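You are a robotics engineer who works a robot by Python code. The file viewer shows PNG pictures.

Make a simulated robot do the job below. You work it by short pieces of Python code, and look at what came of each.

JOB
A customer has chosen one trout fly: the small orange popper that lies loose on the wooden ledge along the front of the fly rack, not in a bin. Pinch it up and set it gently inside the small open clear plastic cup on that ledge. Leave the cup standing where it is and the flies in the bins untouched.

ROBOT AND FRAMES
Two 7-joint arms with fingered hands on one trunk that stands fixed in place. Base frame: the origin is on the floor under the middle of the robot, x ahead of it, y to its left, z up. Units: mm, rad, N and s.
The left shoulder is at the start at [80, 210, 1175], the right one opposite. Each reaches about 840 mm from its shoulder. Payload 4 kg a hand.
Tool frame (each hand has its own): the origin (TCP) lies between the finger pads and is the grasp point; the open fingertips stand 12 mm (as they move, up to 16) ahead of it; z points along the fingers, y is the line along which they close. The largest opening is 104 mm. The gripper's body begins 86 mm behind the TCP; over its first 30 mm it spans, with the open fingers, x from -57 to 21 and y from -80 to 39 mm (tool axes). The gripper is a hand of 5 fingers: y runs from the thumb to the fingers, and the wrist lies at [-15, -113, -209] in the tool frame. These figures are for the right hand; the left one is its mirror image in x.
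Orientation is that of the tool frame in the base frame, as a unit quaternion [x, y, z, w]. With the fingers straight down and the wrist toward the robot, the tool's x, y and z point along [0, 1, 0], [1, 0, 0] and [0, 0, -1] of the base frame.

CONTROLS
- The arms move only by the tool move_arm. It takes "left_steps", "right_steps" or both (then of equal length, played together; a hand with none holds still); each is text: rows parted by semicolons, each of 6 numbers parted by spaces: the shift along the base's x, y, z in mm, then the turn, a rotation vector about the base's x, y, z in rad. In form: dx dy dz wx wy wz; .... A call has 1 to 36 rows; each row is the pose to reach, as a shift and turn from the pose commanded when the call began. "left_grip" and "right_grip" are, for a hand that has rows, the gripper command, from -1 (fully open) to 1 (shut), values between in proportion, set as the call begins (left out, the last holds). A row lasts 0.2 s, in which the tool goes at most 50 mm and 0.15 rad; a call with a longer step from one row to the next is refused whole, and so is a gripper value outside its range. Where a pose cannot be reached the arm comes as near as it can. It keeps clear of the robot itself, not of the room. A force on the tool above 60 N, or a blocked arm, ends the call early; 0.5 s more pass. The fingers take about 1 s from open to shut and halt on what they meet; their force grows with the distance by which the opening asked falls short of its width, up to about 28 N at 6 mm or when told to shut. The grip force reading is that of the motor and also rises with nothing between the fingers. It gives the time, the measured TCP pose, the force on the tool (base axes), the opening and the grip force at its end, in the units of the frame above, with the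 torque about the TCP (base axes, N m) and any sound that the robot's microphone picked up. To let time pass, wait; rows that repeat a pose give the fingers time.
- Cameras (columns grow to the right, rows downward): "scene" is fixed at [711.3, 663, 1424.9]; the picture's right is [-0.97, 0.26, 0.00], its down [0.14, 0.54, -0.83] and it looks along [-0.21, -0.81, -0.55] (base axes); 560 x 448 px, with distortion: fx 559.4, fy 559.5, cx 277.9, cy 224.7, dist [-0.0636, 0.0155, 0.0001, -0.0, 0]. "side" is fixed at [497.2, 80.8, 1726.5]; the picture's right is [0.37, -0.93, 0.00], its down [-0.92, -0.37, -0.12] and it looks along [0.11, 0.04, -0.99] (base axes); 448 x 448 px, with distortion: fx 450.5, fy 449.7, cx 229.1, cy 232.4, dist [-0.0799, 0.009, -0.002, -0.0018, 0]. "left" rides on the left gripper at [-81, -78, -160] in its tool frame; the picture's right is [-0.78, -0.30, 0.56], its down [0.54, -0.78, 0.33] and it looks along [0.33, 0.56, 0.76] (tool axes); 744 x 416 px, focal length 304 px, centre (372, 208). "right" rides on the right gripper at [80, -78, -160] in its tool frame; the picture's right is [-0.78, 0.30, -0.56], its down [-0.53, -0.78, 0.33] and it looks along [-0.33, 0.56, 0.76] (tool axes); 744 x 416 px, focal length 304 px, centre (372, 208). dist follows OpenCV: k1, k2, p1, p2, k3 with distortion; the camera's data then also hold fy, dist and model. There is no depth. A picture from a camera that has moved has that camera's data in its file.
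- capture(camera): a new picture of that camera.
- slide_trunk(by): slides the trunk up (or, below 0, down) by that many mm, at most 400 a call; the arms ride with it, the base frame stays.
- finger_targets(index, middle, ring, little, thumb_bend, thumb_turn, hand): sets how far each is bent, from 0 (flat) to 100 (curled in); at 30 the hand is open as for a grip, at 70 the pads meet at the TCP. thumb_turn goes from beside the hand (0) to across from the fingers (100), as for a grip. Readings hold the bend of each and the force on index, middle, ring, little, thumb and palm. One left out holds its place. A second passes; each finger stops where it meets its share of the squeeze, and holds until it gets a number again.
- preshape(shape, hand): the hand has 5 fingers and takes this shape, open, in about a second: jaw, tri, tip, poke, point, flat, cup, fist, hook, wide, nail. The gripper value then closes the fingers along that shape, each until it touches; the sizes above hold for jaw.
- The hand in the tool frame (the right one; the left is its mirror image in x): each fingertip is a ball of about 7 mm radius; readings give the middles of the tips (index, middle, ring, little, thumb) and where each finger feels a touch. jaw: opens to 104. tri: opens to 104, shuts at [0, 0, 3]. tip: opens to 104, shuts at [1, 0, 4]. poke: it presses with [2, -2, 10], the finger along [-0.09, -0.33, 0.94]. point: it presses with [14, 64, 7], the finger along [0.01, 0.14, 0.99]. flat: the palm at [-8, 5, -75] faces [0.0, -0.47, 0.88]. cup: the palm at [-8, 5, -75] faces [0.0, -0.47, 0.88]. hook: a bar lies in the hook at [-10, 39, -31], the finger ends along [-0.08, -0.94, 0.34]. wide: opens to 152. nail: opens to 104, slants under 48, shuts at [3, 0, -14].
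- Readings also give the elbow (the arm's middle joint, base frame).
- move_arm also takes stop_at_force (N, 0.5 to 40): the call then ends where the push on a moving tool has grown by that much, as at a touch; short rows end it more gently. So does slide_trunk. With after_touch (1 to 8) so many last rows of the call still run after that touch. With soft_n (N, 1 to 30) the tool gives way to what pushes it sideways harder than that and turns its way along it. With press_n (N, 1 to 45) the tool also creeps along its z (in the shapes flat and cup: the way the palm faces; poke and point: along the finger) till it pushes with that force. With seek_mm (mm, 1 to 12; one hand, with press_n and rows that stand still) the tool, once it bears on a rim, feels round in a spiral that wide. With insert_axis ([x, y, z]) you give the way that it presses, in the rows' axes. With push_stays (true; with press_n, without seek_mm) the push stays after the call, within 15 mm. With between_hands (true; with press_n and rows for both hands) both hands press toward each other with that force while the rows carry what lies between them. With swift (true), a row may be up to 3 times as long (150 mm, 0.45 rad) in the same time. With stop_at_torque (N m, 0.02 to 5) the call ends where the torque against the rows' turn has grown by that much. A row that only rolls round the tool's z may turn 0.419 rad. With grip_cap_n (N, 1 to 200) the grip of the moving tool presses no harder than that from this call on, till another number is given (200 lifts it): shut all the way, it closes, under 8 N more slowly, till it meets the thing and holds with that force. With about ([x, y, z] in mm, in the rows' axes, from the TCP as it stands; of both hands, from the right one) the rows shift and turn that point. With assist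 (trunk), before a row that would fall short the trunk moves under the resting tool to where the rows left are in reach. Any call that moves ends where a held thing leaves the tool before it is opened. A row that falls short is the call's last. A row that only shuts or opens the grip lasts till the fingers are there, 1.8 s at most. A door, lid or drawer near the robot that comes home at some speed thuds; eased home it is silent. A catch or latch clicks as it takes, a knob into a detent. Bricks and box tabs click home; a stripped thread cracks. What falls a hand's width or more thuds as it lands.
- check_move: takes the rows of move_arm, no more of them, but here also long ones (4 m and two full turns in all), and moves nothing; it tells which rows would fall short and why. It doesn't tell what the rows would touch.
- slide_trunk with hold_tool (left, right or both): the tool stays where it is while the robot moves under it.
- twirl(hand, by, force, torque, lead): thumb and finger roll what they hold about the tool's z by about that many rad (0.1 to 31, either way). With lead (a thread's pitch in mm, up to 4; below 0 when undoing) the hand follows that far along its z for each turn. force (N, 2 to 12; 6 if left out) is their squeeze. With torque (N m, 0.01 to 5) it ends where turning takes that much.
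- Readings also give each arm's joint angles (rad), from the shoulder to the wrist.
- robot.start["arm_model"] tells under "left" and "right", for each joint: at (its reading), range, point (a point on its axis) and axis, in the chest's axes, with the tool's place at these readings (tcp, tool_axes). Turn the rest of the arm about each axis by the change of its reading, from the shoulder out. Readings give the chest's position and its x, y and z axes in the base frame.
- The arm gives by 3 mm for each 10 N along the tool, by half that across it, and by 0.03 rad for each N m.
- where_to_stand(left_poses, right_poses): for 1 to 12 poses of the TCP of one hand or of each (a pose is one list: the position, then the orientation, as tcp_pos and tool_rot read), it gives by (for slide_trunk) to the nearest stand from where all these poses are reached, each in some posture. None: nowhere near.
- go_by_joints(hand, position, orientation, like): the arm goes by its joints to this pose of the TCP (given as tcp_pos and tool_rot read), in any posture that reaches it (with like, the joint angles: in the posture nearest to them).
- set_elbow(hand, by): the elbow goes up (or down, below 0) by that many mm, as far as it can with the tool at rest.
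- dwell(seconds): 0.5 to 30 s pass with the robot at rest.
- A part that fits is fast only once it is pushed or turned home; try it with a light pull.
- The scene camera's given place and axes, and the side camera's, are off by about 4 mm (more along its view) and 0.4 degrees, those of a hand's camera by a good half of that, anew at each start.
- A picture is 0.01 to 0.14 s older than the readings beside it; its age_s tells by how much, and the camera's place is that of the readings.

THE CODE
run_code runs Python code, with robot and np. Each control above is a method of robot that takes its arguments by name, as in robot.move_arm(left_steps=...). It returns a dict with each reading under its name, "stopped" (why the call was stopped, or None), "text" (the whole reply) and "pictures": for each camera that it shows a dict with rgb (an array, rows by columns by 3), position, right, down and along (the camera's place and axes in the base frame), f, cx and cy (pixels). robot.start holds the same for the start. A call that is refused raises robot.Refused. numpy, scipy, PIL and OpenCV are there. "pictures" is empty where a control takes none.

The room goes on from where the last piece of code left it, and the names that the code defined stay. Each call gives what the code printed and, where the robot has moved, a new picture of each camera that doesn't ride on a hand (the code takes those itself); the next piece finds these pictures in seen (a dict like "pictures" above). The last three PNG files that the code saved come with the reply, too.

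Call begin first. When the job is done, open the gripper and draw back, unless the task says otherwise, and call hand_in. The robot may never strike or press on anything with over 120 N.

Request:
begin()

```text
The code runs in /workdir/runs/start0.
clock: 0.0
left_tcp_pos: [440.0, 290.8, 1122.1]
left_tool_rot: [0.707, 0.707, -0.001, 0.0]
left_force: [-0.7, 0.7, 0.6]
left_torque: [0.0, 0.05, 0.0]
left_gripper_width: 103.7
left_grasp_force: 0.1
left_shape: jaw
left_bend: [30.0, 30.0, 30.0, 30.0, 30.0, 97.0]
left_finger forces: [0.0, 0.1, 0.1, 0.0, 0.0, 0.0]
left_fingertips: [[-6.1, 58.3, 2.9], [10.8, 59.2, 4.0], [28.5, 59.6, -0.1], [42.6, 57.5, -18.9], [0.1, -59.0, 2.5]]
left_joint angles: [0.984, 1.337, -0.639, 1.946, 1.138, -2.014, 0.534]
left_elbow: [230.1, 458.0, 1088.3]
right_tcp_pos: [586.4, -97.7, 1164.4]
right_tool_rot: [0.707, 0.707, -0.001, 0.001]
right_force: [0.5, 0.0, 0.1]
right_torque: [-0.03, 0.02, 0.0]
right_gripper_width: 103.7
right_grasp_force: 0.1
right_shape: jaw
right_bend: [30.0, 30.0, 30.0, 30.0, 30.0, 97.0]
right_finger forces: [0.0, 0.0, 0.1, 0.0, 0.0, 0.0]
right_fingertips: [[6.3, 58.0, 2.3], [-11.7, 59.0, 3.5], [-28.5, 59.3, -0.2], [-43.2, 57.2, -19.2], [-0.1, -59.2, 2.8]]
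right_joint angles: [-0.391, 1.388, 0.216, 1.326, -0.424, -2.016, -0.04]
right_elbow: [349.1, -93.0, 1099.7]
trunk travel left (down, up): [-550.0, 290.0]
chest position: [3.3, 1.7, 1175.2]
chest axes: [[1.0, -0.0002, -0.0028], [0.0002, 1.0, -0.0011], [0.0028, 0.0011, 1.0]]
at 0 s; pictures: scene, side
```

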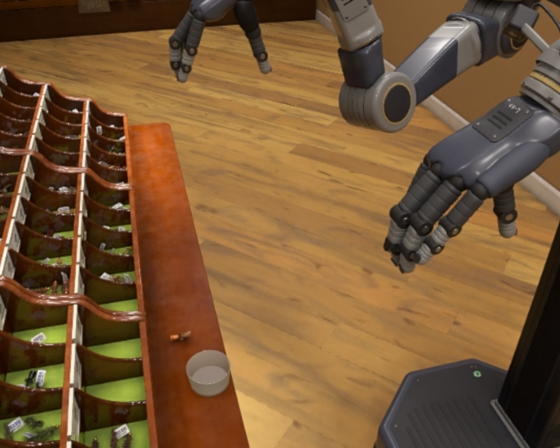

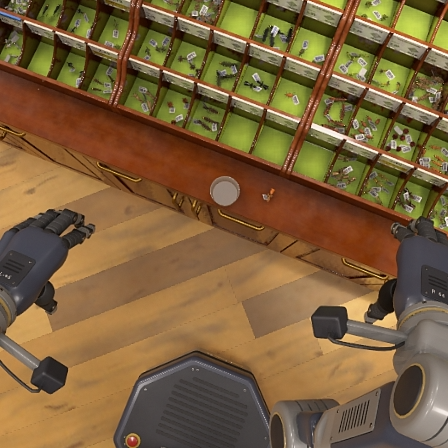

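```python
import numpy as np, cv2
from PIL import Image
print(robot.start.keys())
P=robot.start['pictures']
for k,v in P.items():
    print(k,{a:b for a,b in v.items() if a!='rgb'})
def crop(p,box,s,name):
    im=Image.fromarray(np.asarray(p['rgb']).astype(np.uint8)).crop(box)
    im=im.resize((im.width*s,im.height*s),Image.BICUBIC); im.save(name)
crop(P['scene'],(150,305,250,405),9,'a.png')
crop(P['side'],(195,150,295,230),10,'b.png')
print(robot.start['arm_model'])
```

```text
dict_keys(['stopped', 'text', 'clock', 'left_tcp_pos', 'left_tool_rot', 'left_force', 'left_torque', 'left_gripper_width', 'left_grasp_force', 'left_shape', 'left_bend', 'left_finger forces', 'left_fingertips', 'left_joint angles', 'left_elbow', 'right_tcp_pos', 'right_tool_rot', 'right_force', 'right_torque', 'right_gripper_width', 'right_grasp_force', 'right_shape', 'right_bend', 'right_finger forces', 'right_fingertips', 'right_joint angles', 'right_elbow', 'trunk travel left (down, up)', 'chest position', 'chest axes', 'pictures', 'arm_model'])
scene {'position': array([ 711.3,  663. , 1424.9]), 'right': array([-0.9669,  0.2552,  0.    ]), 'down': array([ 0.1413,  0.5353, -0.8328]), 'along': array([-0.2126, -0.8052, -0.5536]), 'f': 559.4, 'cx': 277.9, 'cy': 224.7, 'fy': 559.5, 'dist': array([-0.0636,  0.0155,  0.0001, -0.    ,  0.    ]), 'model': 'radial', 'age_s': 0.044}
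right {'position': array([ 508. ,  -16.2, 1324.4]), 'right': array([ 0.2943, -0.7764,  0.5573]), 'down': array([-0.7783, -0.5331, -0.3317]), 'along': array([ 0.5547, -0.3361, -0.7612]), 'f': 304.5, 'cx': 372.0, 'cy': 208.0, 'age_s': 0.05}
left {'position': array([ 363. ,  210.9, 1280.8]), 'right': array([-0.2966, -0.7765, -0.5559]), 'down': array([-0.777 ,  0.5347, -0.3323]), 'along': array([ 0.5553,  0.3335, -0.7619]), 'f': 304.5, 'cx': 372.0, 'cy': 208.0, 'age_s': 0.045}
side {'position': array([ 497.2,   80.8, 1726.5]), 'right': array([ 0.368 , -0.9298,  0.    ]), 'down': array([-0.9236, -0.3655, -0.1158]), 'along': array([ 0.1076,  0.0426, -0.9933]), 'f': 450.5, 'cx': 229.1, 'cy': 232.4, 'fy': 449.7, 'dist': array([-0.0799,  0.009 , -0.002 , -0.0018,  0.    ]), 'model': 'radial', 'age_s': 0.027}
{'left': {'at': [0.98471, 1.33657, -0.63949, 1.94604, 1.13813, -2.01428, 0.5339], 'range': [[-1.8675, 1.8675], [-1.15192, 2.16421], [-2.56563, 2.56563], [0.03491, 2.56563], [-2.86234, 2.86234], [-2.00713, 2.00713], [-3.00197, 3.00197]], 'point': [[76.5, 208.6, 70.6], [76.7, 208.7, 0.6], [125.1, 281.6, -20.1], [226.3, 455.3, -84.0], [246.4, 397.3, -7.5], [319.6, 303.3, 158.1], [361.9, 303.4, 102.4]], 'axis': [[-0.0028, -0.0011, 1.0], [0.8331, -0.5532, 0.0017], [-0.5387, -0.8106, 0.2297], [0.5935, -0.5586, -0.5795], [-0.3589, 0.4608, -0.8117], [-0.4052, -0.8603, -0.3092], [-0.6055, -0.0009, 0.7959]], 'slides': [False, False, False, False, False, False, False], 'tcp': [434.0, 288.6, -50.6], 'tool_axes': [[0.0002, 1.0, 0.0012], [1.0, -0.0002, 0.0046], [0.0046, 0.0012, -1.0]]}, 'right': {'at': [-0.39183, 1.38684, 0.21607, 1.3268, -0.42464, -2.0162, -0.03944], 'range': [[-1.8675, 1.8675], [-1.15192, 2.16421], [-2.56563, 2.56563], [0.03491, 2.56563], [-2.86234, 2.86234], [-2.00713,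 2.00713], [-3.00197, 3.00197]], 'point': [[76.5, -211.4, 70.1], [76.7, -211.3, 0.1], [158.5, -177.5, -16.1], [344.5, -96.1, -73.1], [371.9, -107.5, 20.4], [465.1, -114.9, 201.7], [507.4, -114.9, 146.0]], 'axis': [[0.0028, 0.0011, -1.0], [0.3818, -0.9242, 0.0], [0.9092, 0.3756, -0.1799], [0.3373, -0.9175, -0.2109], [0.4567, -0.0365, 0.8889], [-0.0318, -0.9992, -0.0247], [0.6056, 0.0004, -0.7958]], 'slides': [False, False, False, False, False, False, False], 'tcp': [579.5, -99.8, -7.0], 'tool_axes': [[0.0005, 1.0, 0.0009], [1.0, -0.0005, 0.0047], [0.0047, 0.0009, -1.0]]}}
at 0 s; pictures: a.png, b.png
```

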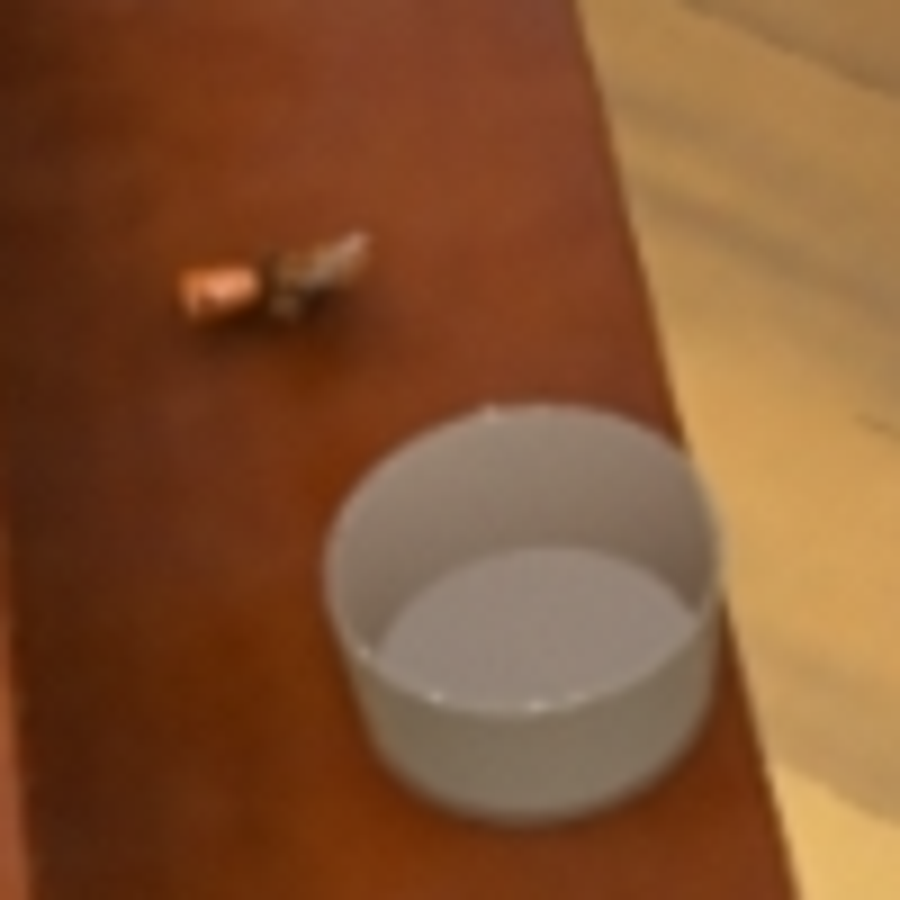

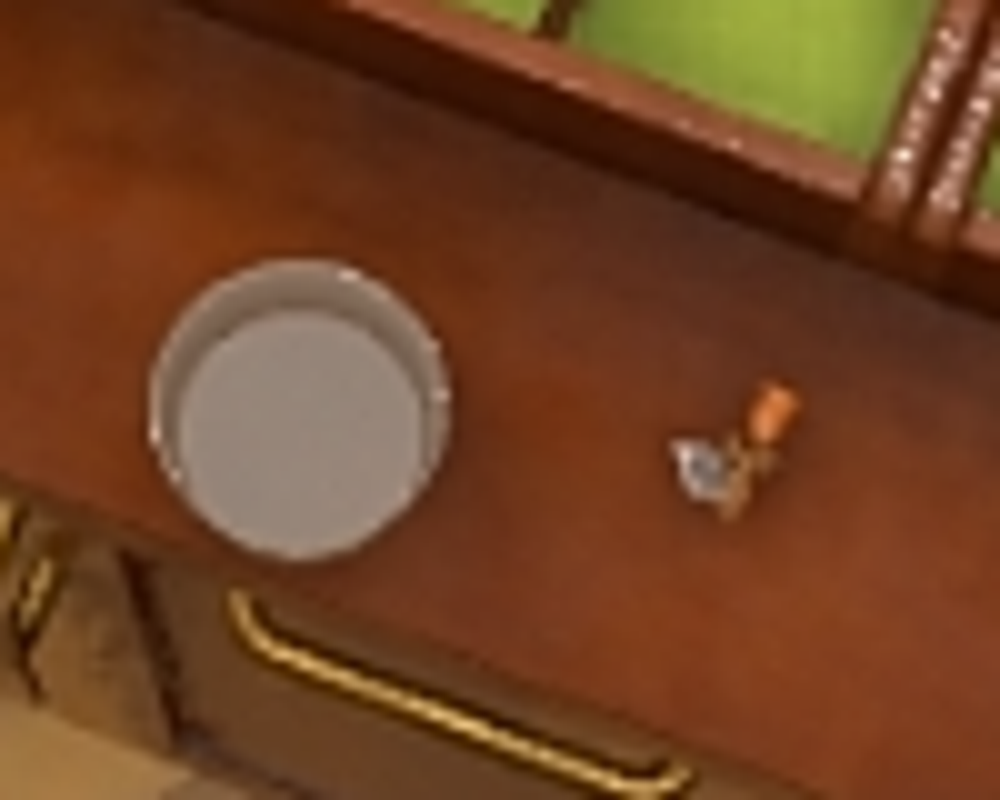

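```python
from scipy.spatial.transform import Rotation as Rot
def K(p): return np.array([[p['f'],0,p['cx']],[0,p.get('fy',p['f']),p['cy']],[0,0,1.]])
def ray(p,u,v):
    d=p.get('dist',None)
    if d is None: x,y=(u-p['cx'])/p['f'],(v-p['cy'])/p['f']
    else:
        x,y=cv2.undistortPoints(np.array([[[u,v]]],float),K(p),np.array(d,float))[0,0]
    r=x*np.array(p['right'])+y*np.array(p['down'])+np.array(p['along'])
    return np.array(p['position'],float),r/np.linalg.norm(r)
def proj(p,X):
    X=np.atleast_2d(np.array(X,float))-p['position']
    C=np.stack([X@p['right'],X@p['down'],X@p['along']],1)
    d=p.get('dist',None); d=np.zeros(5) if d is None else np.array(d,float)
    return cv2.projectPoints(C,np.zeros(3),np.zeros(3),K(p),d)[0][:,0]
def tri(rs):
    A=np.zeros((3,3));b=np.zeros(3)
    for o,d in rs:
        M=np.eye(3)-np.outer(d,d);A+=M;b+=M@o
    X=np.linalg.solve(A,b)
    return X,[round(float(np.linalg.norm(np.cross(X-o,d))),2) for o,d in rs]
def onz(r,z):
    o,d=r;return o+d*(z-o[2])/d[2]
def cp(box,s,u,v): return box[0]+(u+.5)/s-.5, box[1]+(v+.5)/s-.5
A=lambda u,v: ray(P['scene'],*cp((150,305),9,u,v))
B=lambda u,v: ray(P['side'],*cp((195,150),10,u,v))
print('body',tri([A(220,292),B(772,412)]))
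print('cup rim',tri([A(524,558),B(300,408)]))
print('cup bottom',tri([A(540,682),B(300,432)]))
print('tail',tri([A(362,240),B(730,515)]))
for k in ['left','right']:
    Image.fromarray(P[k]['rgb']).resize((1488,832),Image.BICUBIC).save(k+'.png')
```

```text
body (array([704.81765156,  69.51604426, 848.38351238]), [3.74, 3.74])
cup rim (array([667.53595407, 155.0795258 , 868.16251495]), [4.18, 4.18])
cup bottom (array([667.58425679, 155.64495823, 842.1471888 ]), [3.73, 3.73])
tail (array([681.32841668,  69.79483356, 854.3316408 ]), [4.03, 4.03])
at 0 s; pictures: left.png, right.png
```

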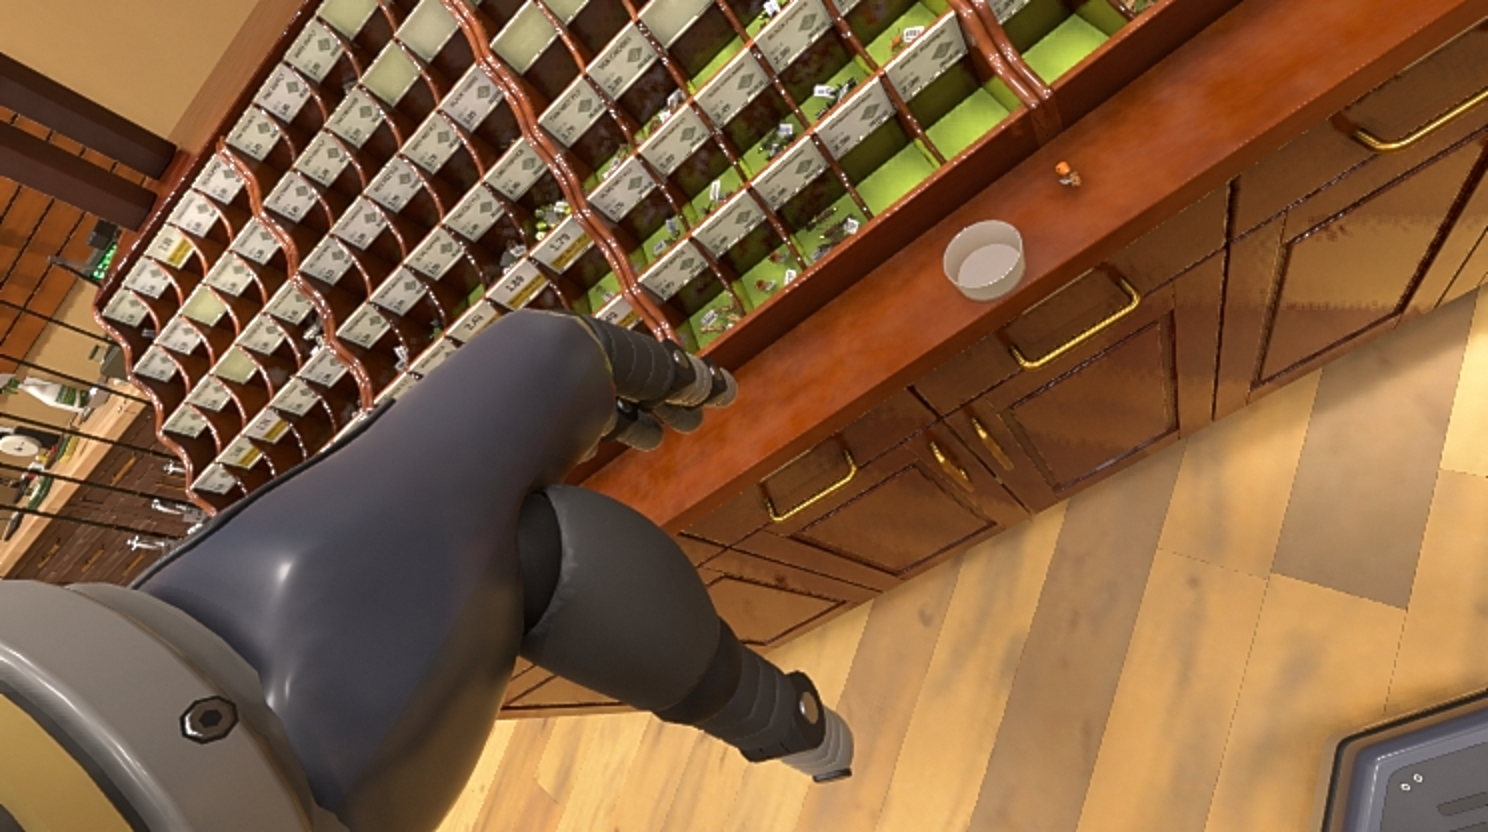

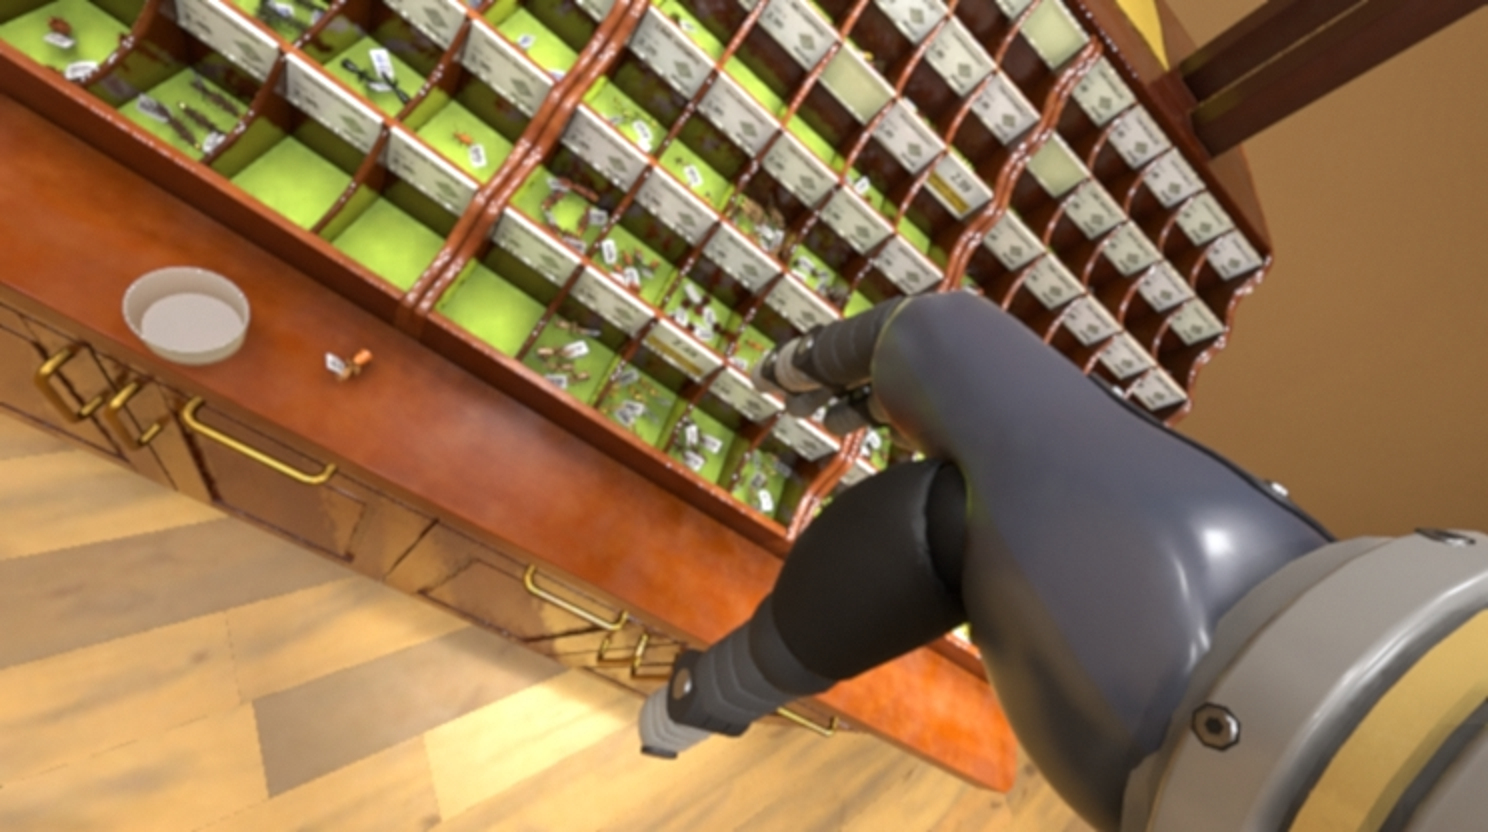

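```python
L=lambda u,v: ray(P['left'],*cp((0,0),2,u,v))
R=lambda u,v: ray(P['right'],*cp((0,0),2,u,v))
print('body LR',tri([L(1063,168),R(363,357)]))
print('body all',tri([L(1063,168),R(363,357),A(220,292),B(772,412)]))
print('rim LR',tri([L(984,254),R(186,307)]))
crop(P['left'],(460,40,580,160),8,'a.png')
crop(P['right'],(50,110,250,210),7,'b.png')
crop(P['scene'],(60,230,260,448),5,'c.png')
```

```text
body LR (array([705.55403917,  73.09317979, 844.54897592]), [1.28, 1.28])
body all (array([704.32384198,  71.5712826 , 848.249126  ]), [2.9, 1.73, 4.86, 3.37])
rim LR (array([665.21955516, 159.27194538, 867.93937966]), [3.02, 3.02])
at 0 s; pictures: a.png, b.png, c.png
```

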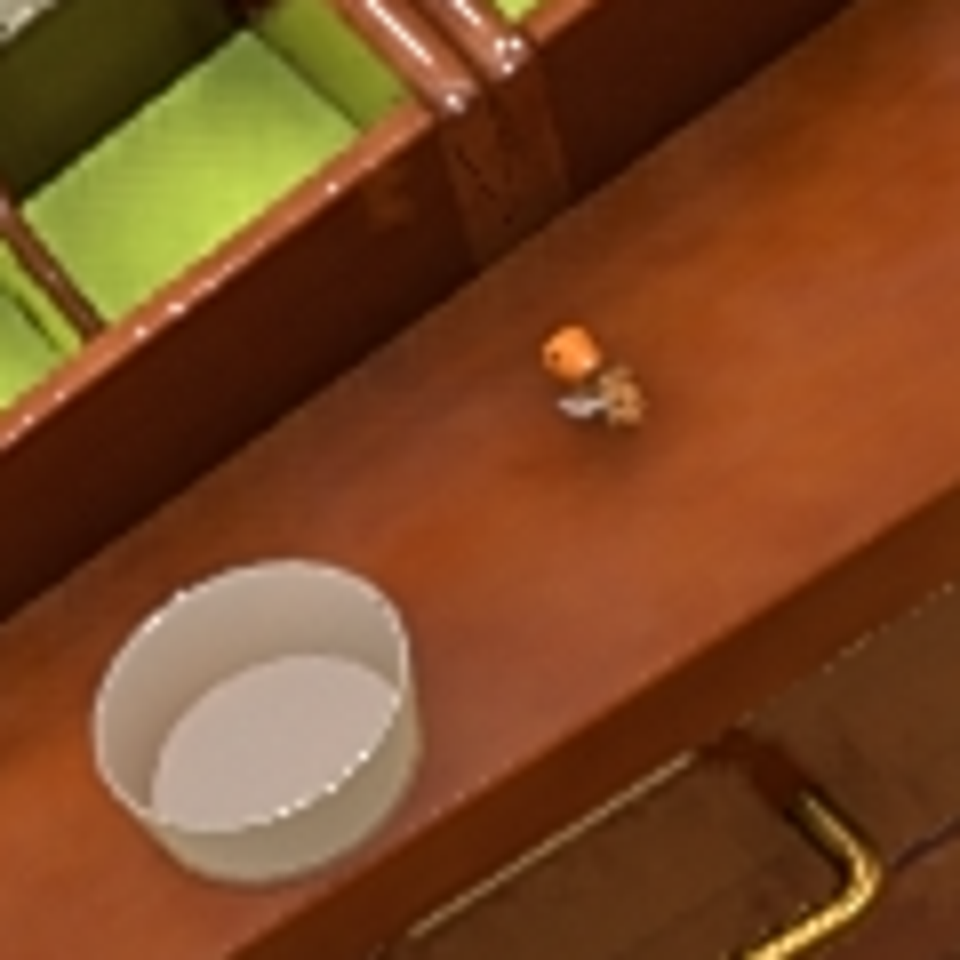

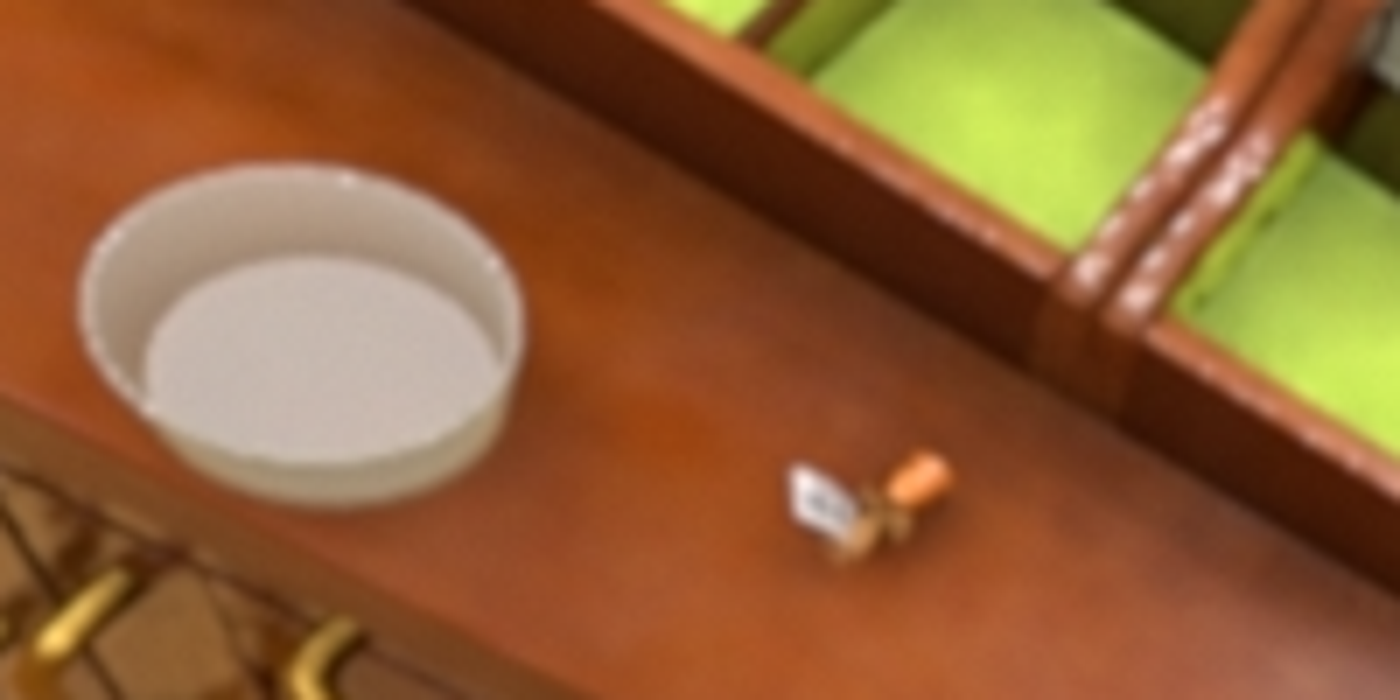

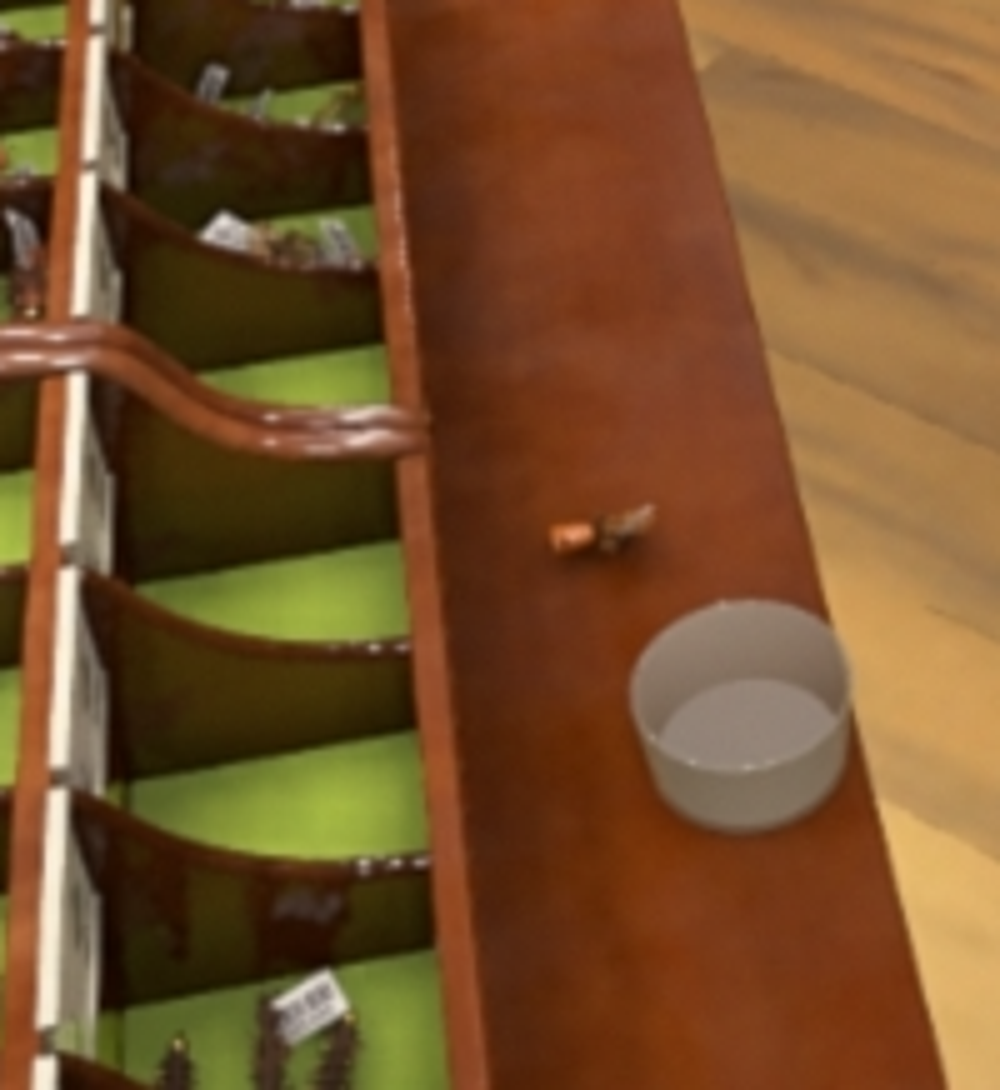

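```python
La=lambda u,v: ray(P['left'],*cp((460,40),8,u,v))
Ra=lambda u,v: ray(P['right'],*cp((50,110),7,u,v))
Sc=lambda u,v: ray(P['scene'],*cp((60,230),5,u,v))
Z=840
for uv in [(480,270),(0,625),(860,5)]: print('wall base L',onz(La(*uv),Z))
for uv in [(400,2),(1030,365),(1398,588)]: print('wall base R',onz(Ra(*uv),Z))
for uv in [(960,480),(230,958)]: print('edge L',onz(La(*uv),Z))
for uv in [(0,385),(590,698)]: print('edge R',onz(Ra(*uv),Z))
print('divider tip',tri([La(455,100),Ra(1078,275),Sc(415,440),B(885,205)]))
print('body',tri([La(572,352),Ra(920,478)]))
for uv in [(150,408),(450,408),(300,258),(300,560)]: print(onz(B(*uv),868))
for uv in [(780,385),(762,440),(750,410),(797,420),(730,515),(672,445),(700,500)]: print('fly',onz(B(*uv),847))
# label tops
for uv in [(90,375),(70,570),(55,790)]:
    o,d=Sc(*uv); print('label ray',[ (o+d*(z-o[2])/d[2]).round() for z in (920,950,980)])
```

```text
wall base L [739.46907793  71.67428283 840.        ]
wall base L [738.0782722  184.99397412 840.        ]
wall base L [737.14482082  -5.33429083 840.        ]
wall base R [741.37882049 201.44716424 840.        ]
wall base R [744.46983602  73.89551572 840.        ]
wall base R [744.17679252 -15.17541693 840.        ]
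edge L [634.51993386  44.40044646 840.        ]
edge L [633.97710839 187.64165834 840.        ]
edge R [639.52861226 192.5835645  840.        ]
edge R [637.84454549  92.46777899 840.        ]
divider tip (array([741.52295571,  66.58159493, 888.53441128]), [4.61, 2.98, 6.62, 4.23])
body (array([705.38870614,  73.43493167, 845.54851168]), [1.37, 1.37])
[652.74194381 183.14555474 868.        ]
[674.17533817 129.02781761 868.        ]
[691.18156794 167.0900731  868.        ]
[635.60687845 145.03634108 868.        ]
fly [707.11175405  70.80640123 847.        ]
fly [695.35507987  70.16103371 847.        ]
fly [700.15637328  74.55547737 847.        ]
fly [701.72037127  65.12376014 847.        ]
fly [678.84245957  70.6580191  847.        ]
fly [687.79667697  86.45093971 847.        ]
fly [679.47011315  77.28388311 847.        ]
label ray [array([829.,  48., 920.]), array([822.,  85., 950.]), array([815., 121., 980.])]
label ray [array([832., 122., 920.]), array([825., 154., 950.]), array([817., 187., 980.])]
label ray [array([833., 194., 920.]), array([826., 222., 950.]), array([818., 249., 980.])]
at 0 s; pictures: none, as the robot has not moved
```

```python
R0=Rot.from_matrix(np.array([[0,1,0],[1,0,0],[0,0,-1.]]).T)
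def q_yaw(deg): return (Rot.from_euler('z',deg,degrees=True)*R0).as_quat()
for hand in ['left','right']:
    for yaw in [-120,-90,-60,-45,45,60,90,120]:
        poses=[[704,72,845]+list(q_yaw(yaw)),[666,157,845]+list(q_yaw(yaw)),[690,110,930]+list(q_yaw(yaw))]
        try:
            r=robot.where_to_stand(**{hand+'_poses':poses}); print(hand,yaw,r['text'][:200])
        except Exception as e: print(hand,yaw,e)
r=robot.preshape(shape='nail',hand='left'); print(r['text'])
```

```text
left -120 by: None
left -90 by: None
left -60 by: None
left -45 by: -100.0
left 45 by: None
left 60 by: None
left 90 by: None
left 120 by: None
right -120 by: None
right -90 by: None
right -60 by: None
right -45 by: None
right 45 by: None
right 60 by: None
right 90 by: None
right 120 by: None
clock: 0.9
left_tcp_pos: [439.9, 291.3, 1122.3]
left_tool_rot: [0.707, 0.707, -0.001, 0.0]
left_force: [0.8, -0.1, 0.5]
left_torque: [0.01, -0.03, 0.02]
left_gripper_width: 103.2
left_grasp_force: 0.0
left_shape: nail
left_bend: [31.0, 90.0, 92.0, 92.0, 30.0, 97.0]
left_finger forces: [0.0, 0.0, 0.1, 0.0, 0.0, 0.0]
left_fingertips: [[-1.0, 58.3, 3.3], [9.1, -3.9, -42.4], [24.6, -7.4, -49.7], [36.7, -8.1, -56.4], [0.1, -59.0, 2.5]]
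left_joint angles: [0.984, 1.337, -0.639, 1.944, 1.14, -2.014, 0.532]
left_elbow: [229.2, 457.3, 1089.9]
right_tcp_pos: [586.2, -97.4, 1164.3]
right_tool_rot: [0.707, 0.707, -0.001, 0.001]
right_force: [0.4, 0.0, 0.4]
right_torque: [0.03, -0.03, 0.01]
right_gripper_width: 103.7
right_grasp_force: 0.0
right_shape: jaw
right_bend: [30.0, 30.0, 30.0, 30.0, 30.0, 97.0]
right_finger forces: [0.1, 0.0, 0.0, 0.1, 0.0, 0.0]
right_fingertips: [[6.3, 58.0, 2.3], [-11.7, 59.0, 3.5], [-28.5, 59.3, -0.2], [-43.2, 57.2, -19.2], [-0.1, -59.2, 2.8]]
right_joint angles: [-0.393, 1.388, 0.215, 1.326, -0.426, -2.018, -0.038]
right_elbow: [349.1, -93.0, 1099.7]
trunk travel left (down, up): [-550.0, 290.0]
chest position: [3.3, 1.8, 1175.2]
chest axes: [[1.0, 0.0, -0.0028], [0.0, 1.0, -0.0012], [0.0028, 0.0012, 1.0]]
at 1 s; pictures: scene, side
```

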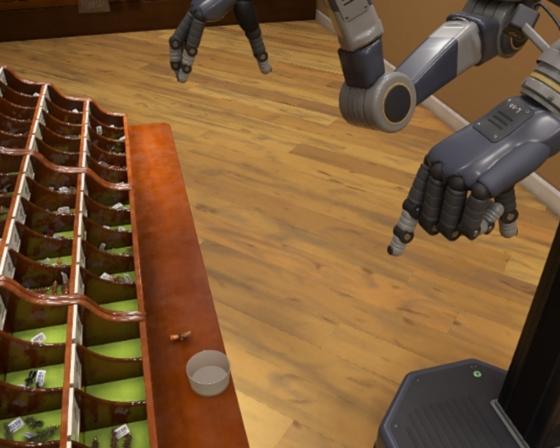

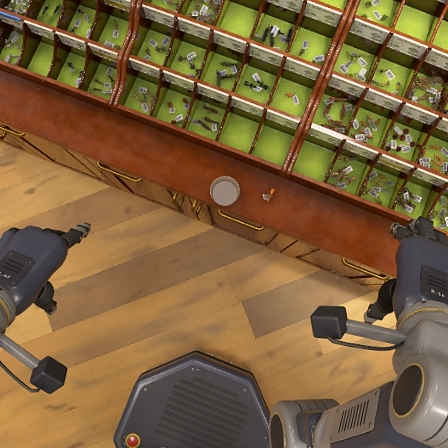

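```python
def Rt(yaw,tilt):
    # yaw about base z, then lean about the tool's closing axis (tilt>0: fingers point forward)
    Ry=Rot.from_euler('z',yaw,degrees=True)*R0
    ax=Ry.apply([0,1,0])
    c=[Rot.from_rotvec(s*ax*np.radians(tilt))*Ry for s in (1,-1)]
    return max(c,key=lambda r:r.apply([0,0,1])[0]*np.sign(tilt+1e-9))
for hand,yaws in [('left',[-90,-80,-70,-60]),('right',[90,80,70,60])]:
    for yaw in yaws:
        for t in [0,10,15,20,25,30]:
            q=list(Rt(yaw,t).as_quat())
            r=robot.where_to_stand(**{hand+'_poses':[[704,72,850]+q,[704,72,920]+q]}); print(hand,yaw,t,r['text'][:50].strip())
hold='0 0 0 0 0 0'
for g in [0,0.4,0.6,0.7,0.8,0.9,1]:
    r=robot.move_arm(left_steps=';'.join([hold]*3),left_grip=g)
    print(g,r['left_gripper_width'],r['left_fingertips'],r['left_bend'],r['left_grasp_force'])
    if g in (0.6,1):
        p=robot.capture(camera='left')['pictures']['left']; crop(p,(250,130,480,330),5,'l%s.png'%g)
```

```text
left -90 0 by: None
left -90 10 by: None
left -90 15 by: None
left -90 20 by: -100.0
left -90 25 by: -100.0
left -90 30 by: -100.0
left -80 0 by: None
left -80 10 by: None
left -80 15 by: -100.0
left -80 20 by: -100.0
left -80 25 by: -100.0
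left -80 30 by: -100.0
left -70 0 by: None
left -70 10 by: -100.0
left -70 15 by: -100.0
left -70 20 by: -100.0
left -70 25 by: -100.0
left -70 30 by: -100.0
left -60 0 by: None
left -60 10 by: -100.0
left -60 15 by: -100.0
left -60 20 by: -100.0
left -60 25 by: -100.0
left -60 30 by: -100.0
right 90 0 by: None
right 90 10 by: None
right 90 15 by: None
right 90 20 by: None
right 90 25 by: None
right 90 30 by: -100.0
right 80 0 by: None
right 80 10 by: None
right 80 15 by: None
right 80 20 by: None
right 80 25 by: -100.0
right 80 30 by: -100.0
right 70 0 by: None
right 70 10 by: None
right 70 15 by: None
right 70 20 by: -100.0
right 70 25 by: -100.0
right 70 30 by: -100.0
right 60 0 by: None
right 60 10 by: None
right 60 15 by: None
right 60 20 by: -100.0
right 60 25 by: -100.0
right 60 30 by: -100.0
0 52.3 [[0.1, 33.3, -11.4], [9.7, -3.4, -47.6], [25.4, -7.1, -56.0], [35.8, -8.8, -62.0], [-0.5, -34.7, -11.9]] [57.0, 93.0, 95.0, 96.0, 38.0, 100.0] 0.1
0.4 31.6 [[-1.6, 23.4, -14.1], [9.7, -3.4, -47.6], [25.2, -7.0, -55.5], [35.8, -8.8, -62.0], [-2.1, -23.2, -14.7]] [70.0, 93.0, 95.0, 96.0, 50.0, 100.0] 0.1
0.6 20.3 [[-3.2, 16.9, -13.2], [9.7, -3.4, -47.6], [25.2, -7.0, -55.5], [36.6, -7.8, -62.4], [-1.8, -18.2, -14.7]] [72.0, 93.0, 95.0, 96.0, 50.0, 100.0] 0.1
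0.7 14.9 [[-3.3, 14.8, -13.3], [8.9, -3.9, -48.3], [25.2, -7.0, -55.5], [35.9, -7.1, -62.2], [-1.7, -16.4, -15.1]] [73.0, 93.0, 95.0, 96.0, 50.0, 100.0] 0.0
0.8 9.2 [[-4.1, 11.4, -12.8], [8.6, -4.1, -48.2], [25.2, -7.0, -55.5], [36.8, -8.3, -61.2], [-2.4, -11.4, -15.2]] [74.0, 93.0, 95.0, 96.0, 50.0, 100.0] 0.0
0.9 4.4 [[-4.7, 9.6, -13.7], [8.6, -4.1, -48.2], [25.3, -6.7, -55.9], [35.8, -8.6, -61.6], [-2.4, -10.2, -14.7]] [75.0, 93.0, 96.0, 97.0, 50.0, 100.0] 0.1
1 0.0 [[-4.0, 4.9, -13.8], [8.6, -4.2, -54.0], [25.0, -7.0, -62.1], [35.8, -7.6, -66.9], [-2.3, -4.9, -14.7]] [76.0, 97.0, 99.0, 100.0, 53.0, 100.0] 28.0
at 10 s; pictures: scene, side, l0.6.png, l1.png
```

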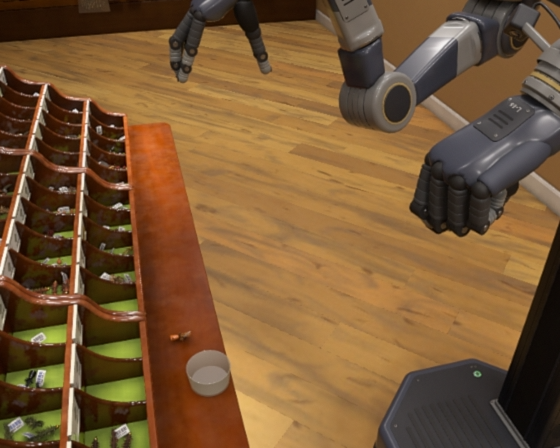

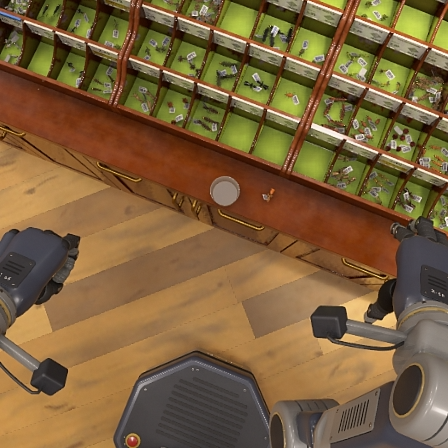

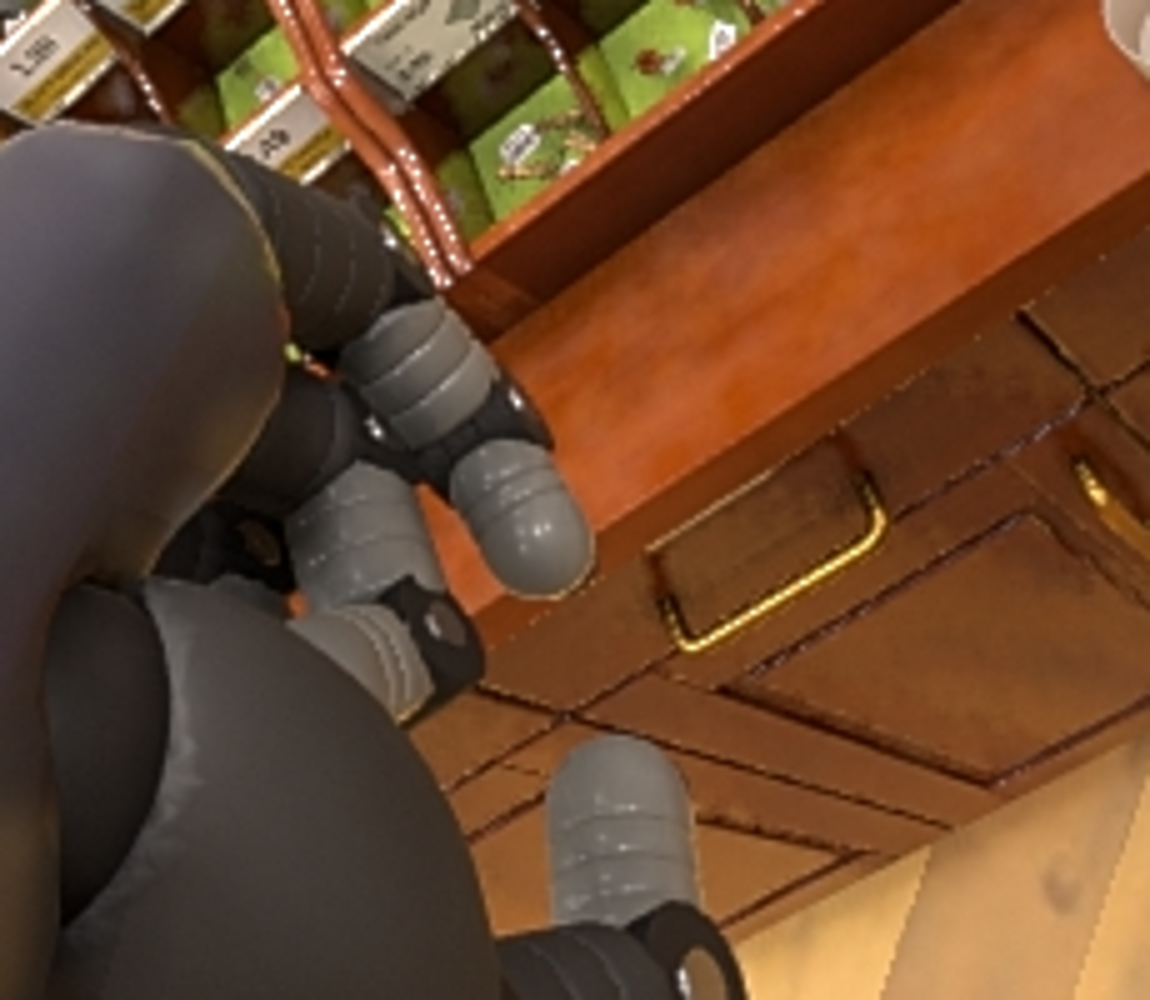

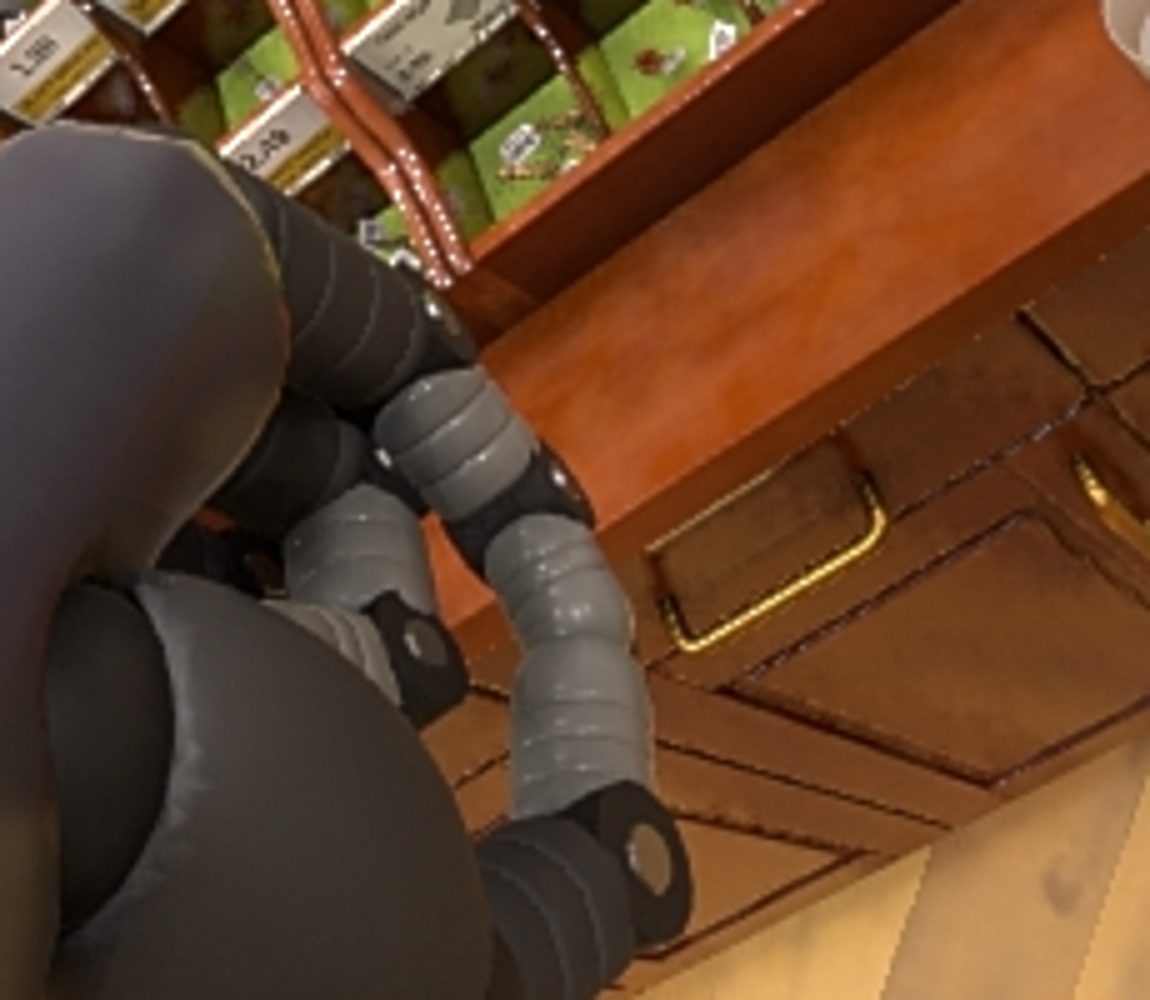

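```python
r=robot.move_arm(left_steps=';'.join([hold]*3),left_grip=-0.2)
r=robot.preshape(shape='tip',hand='left')
for g in [0,0.4,0.6,0.7,0.8,0.9]:
    r=robot.move_arm(left_steps=';'.join([hold]*3),left_grip=g)
    print(g,r['left_gripper_width'],r['left_fingertips'],r['left_bend'],r['left_grasp_force'])
    if g in (0.6,0.9):
        p=robot.capture(camera='left')['pictures']['left']; crop(p,(250,130,480,330),5,'l%s.png'%g)
p=robot.capture(camera='scene')['pictures']['scene']; crop(p,(370,110,560,300),5,'s.png')
```

```text
0 50.9 [[-0.2, 32.7, 3.5], [9.0, -4.0, -47.2], [24.7, -7.4, -55.4], [37.2, -7.4, -61.4], [-0.7, -34.0, 3.3]] [50.0, 93.0, 95.0, 96.0, 51.0, 100.0] 0.0
0.4 29.0 [[-0.2, 21.9, 4.1], [9.0, -4.0, -47.2], [25.2, -8.1, -55.5], [35.6, -7.7, -61.8], [0.2, -23.0, 3.6]] [58.0, 93.0, 95.0, 96.0, 59.0, 100.0] 0.0
0.6 20.4 [[-0.1, 15.8, 3.9], [7.5, -4.3, -47.2], [25.2, -8.1, -55.5], [35.6, -7.7, -61.8], [0.1, -19.5, 2.3]] [62.0, 93.0, 95.0, 96.0, 62.0, 100.0] 0.1
0.7 12.8 [[-0.2, 13.8, 4.8], [8.6, -3.6, -46.7], [25.2, -8.1, -55.5], [36.8, -8.0, -62.0], [-0.1, -14.3, 3.1]] [63.0, 93.0, 95.0, 96.0, 65.0, 100.0] 0.0
0.8 8.7 [[-0.9, 11.5, 3.6], [8.6, -3.6, -46.7], [25.1, -6.8, -56.3], [36.8, -8.0, -62.0], [0.3, -13.0, 2.9]] [66.0, 93.0, 95.0, 96.0, 66.0, 100.0] 0.2
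0.9 2.7 [[-1.1, 9.1, 4.1], [8.6, -3.6, -46.7], [24.8, -6.9, -54.5], [36.3, -7.7, -61.4], [0.6, -10.0, 2.1]] [67.0, 93.0, 95.0, 96.0, 69.0, 100.0] 0.1
at 21 s; pictures: scene, side, l0.6.png, l0.9.png, s.png
```

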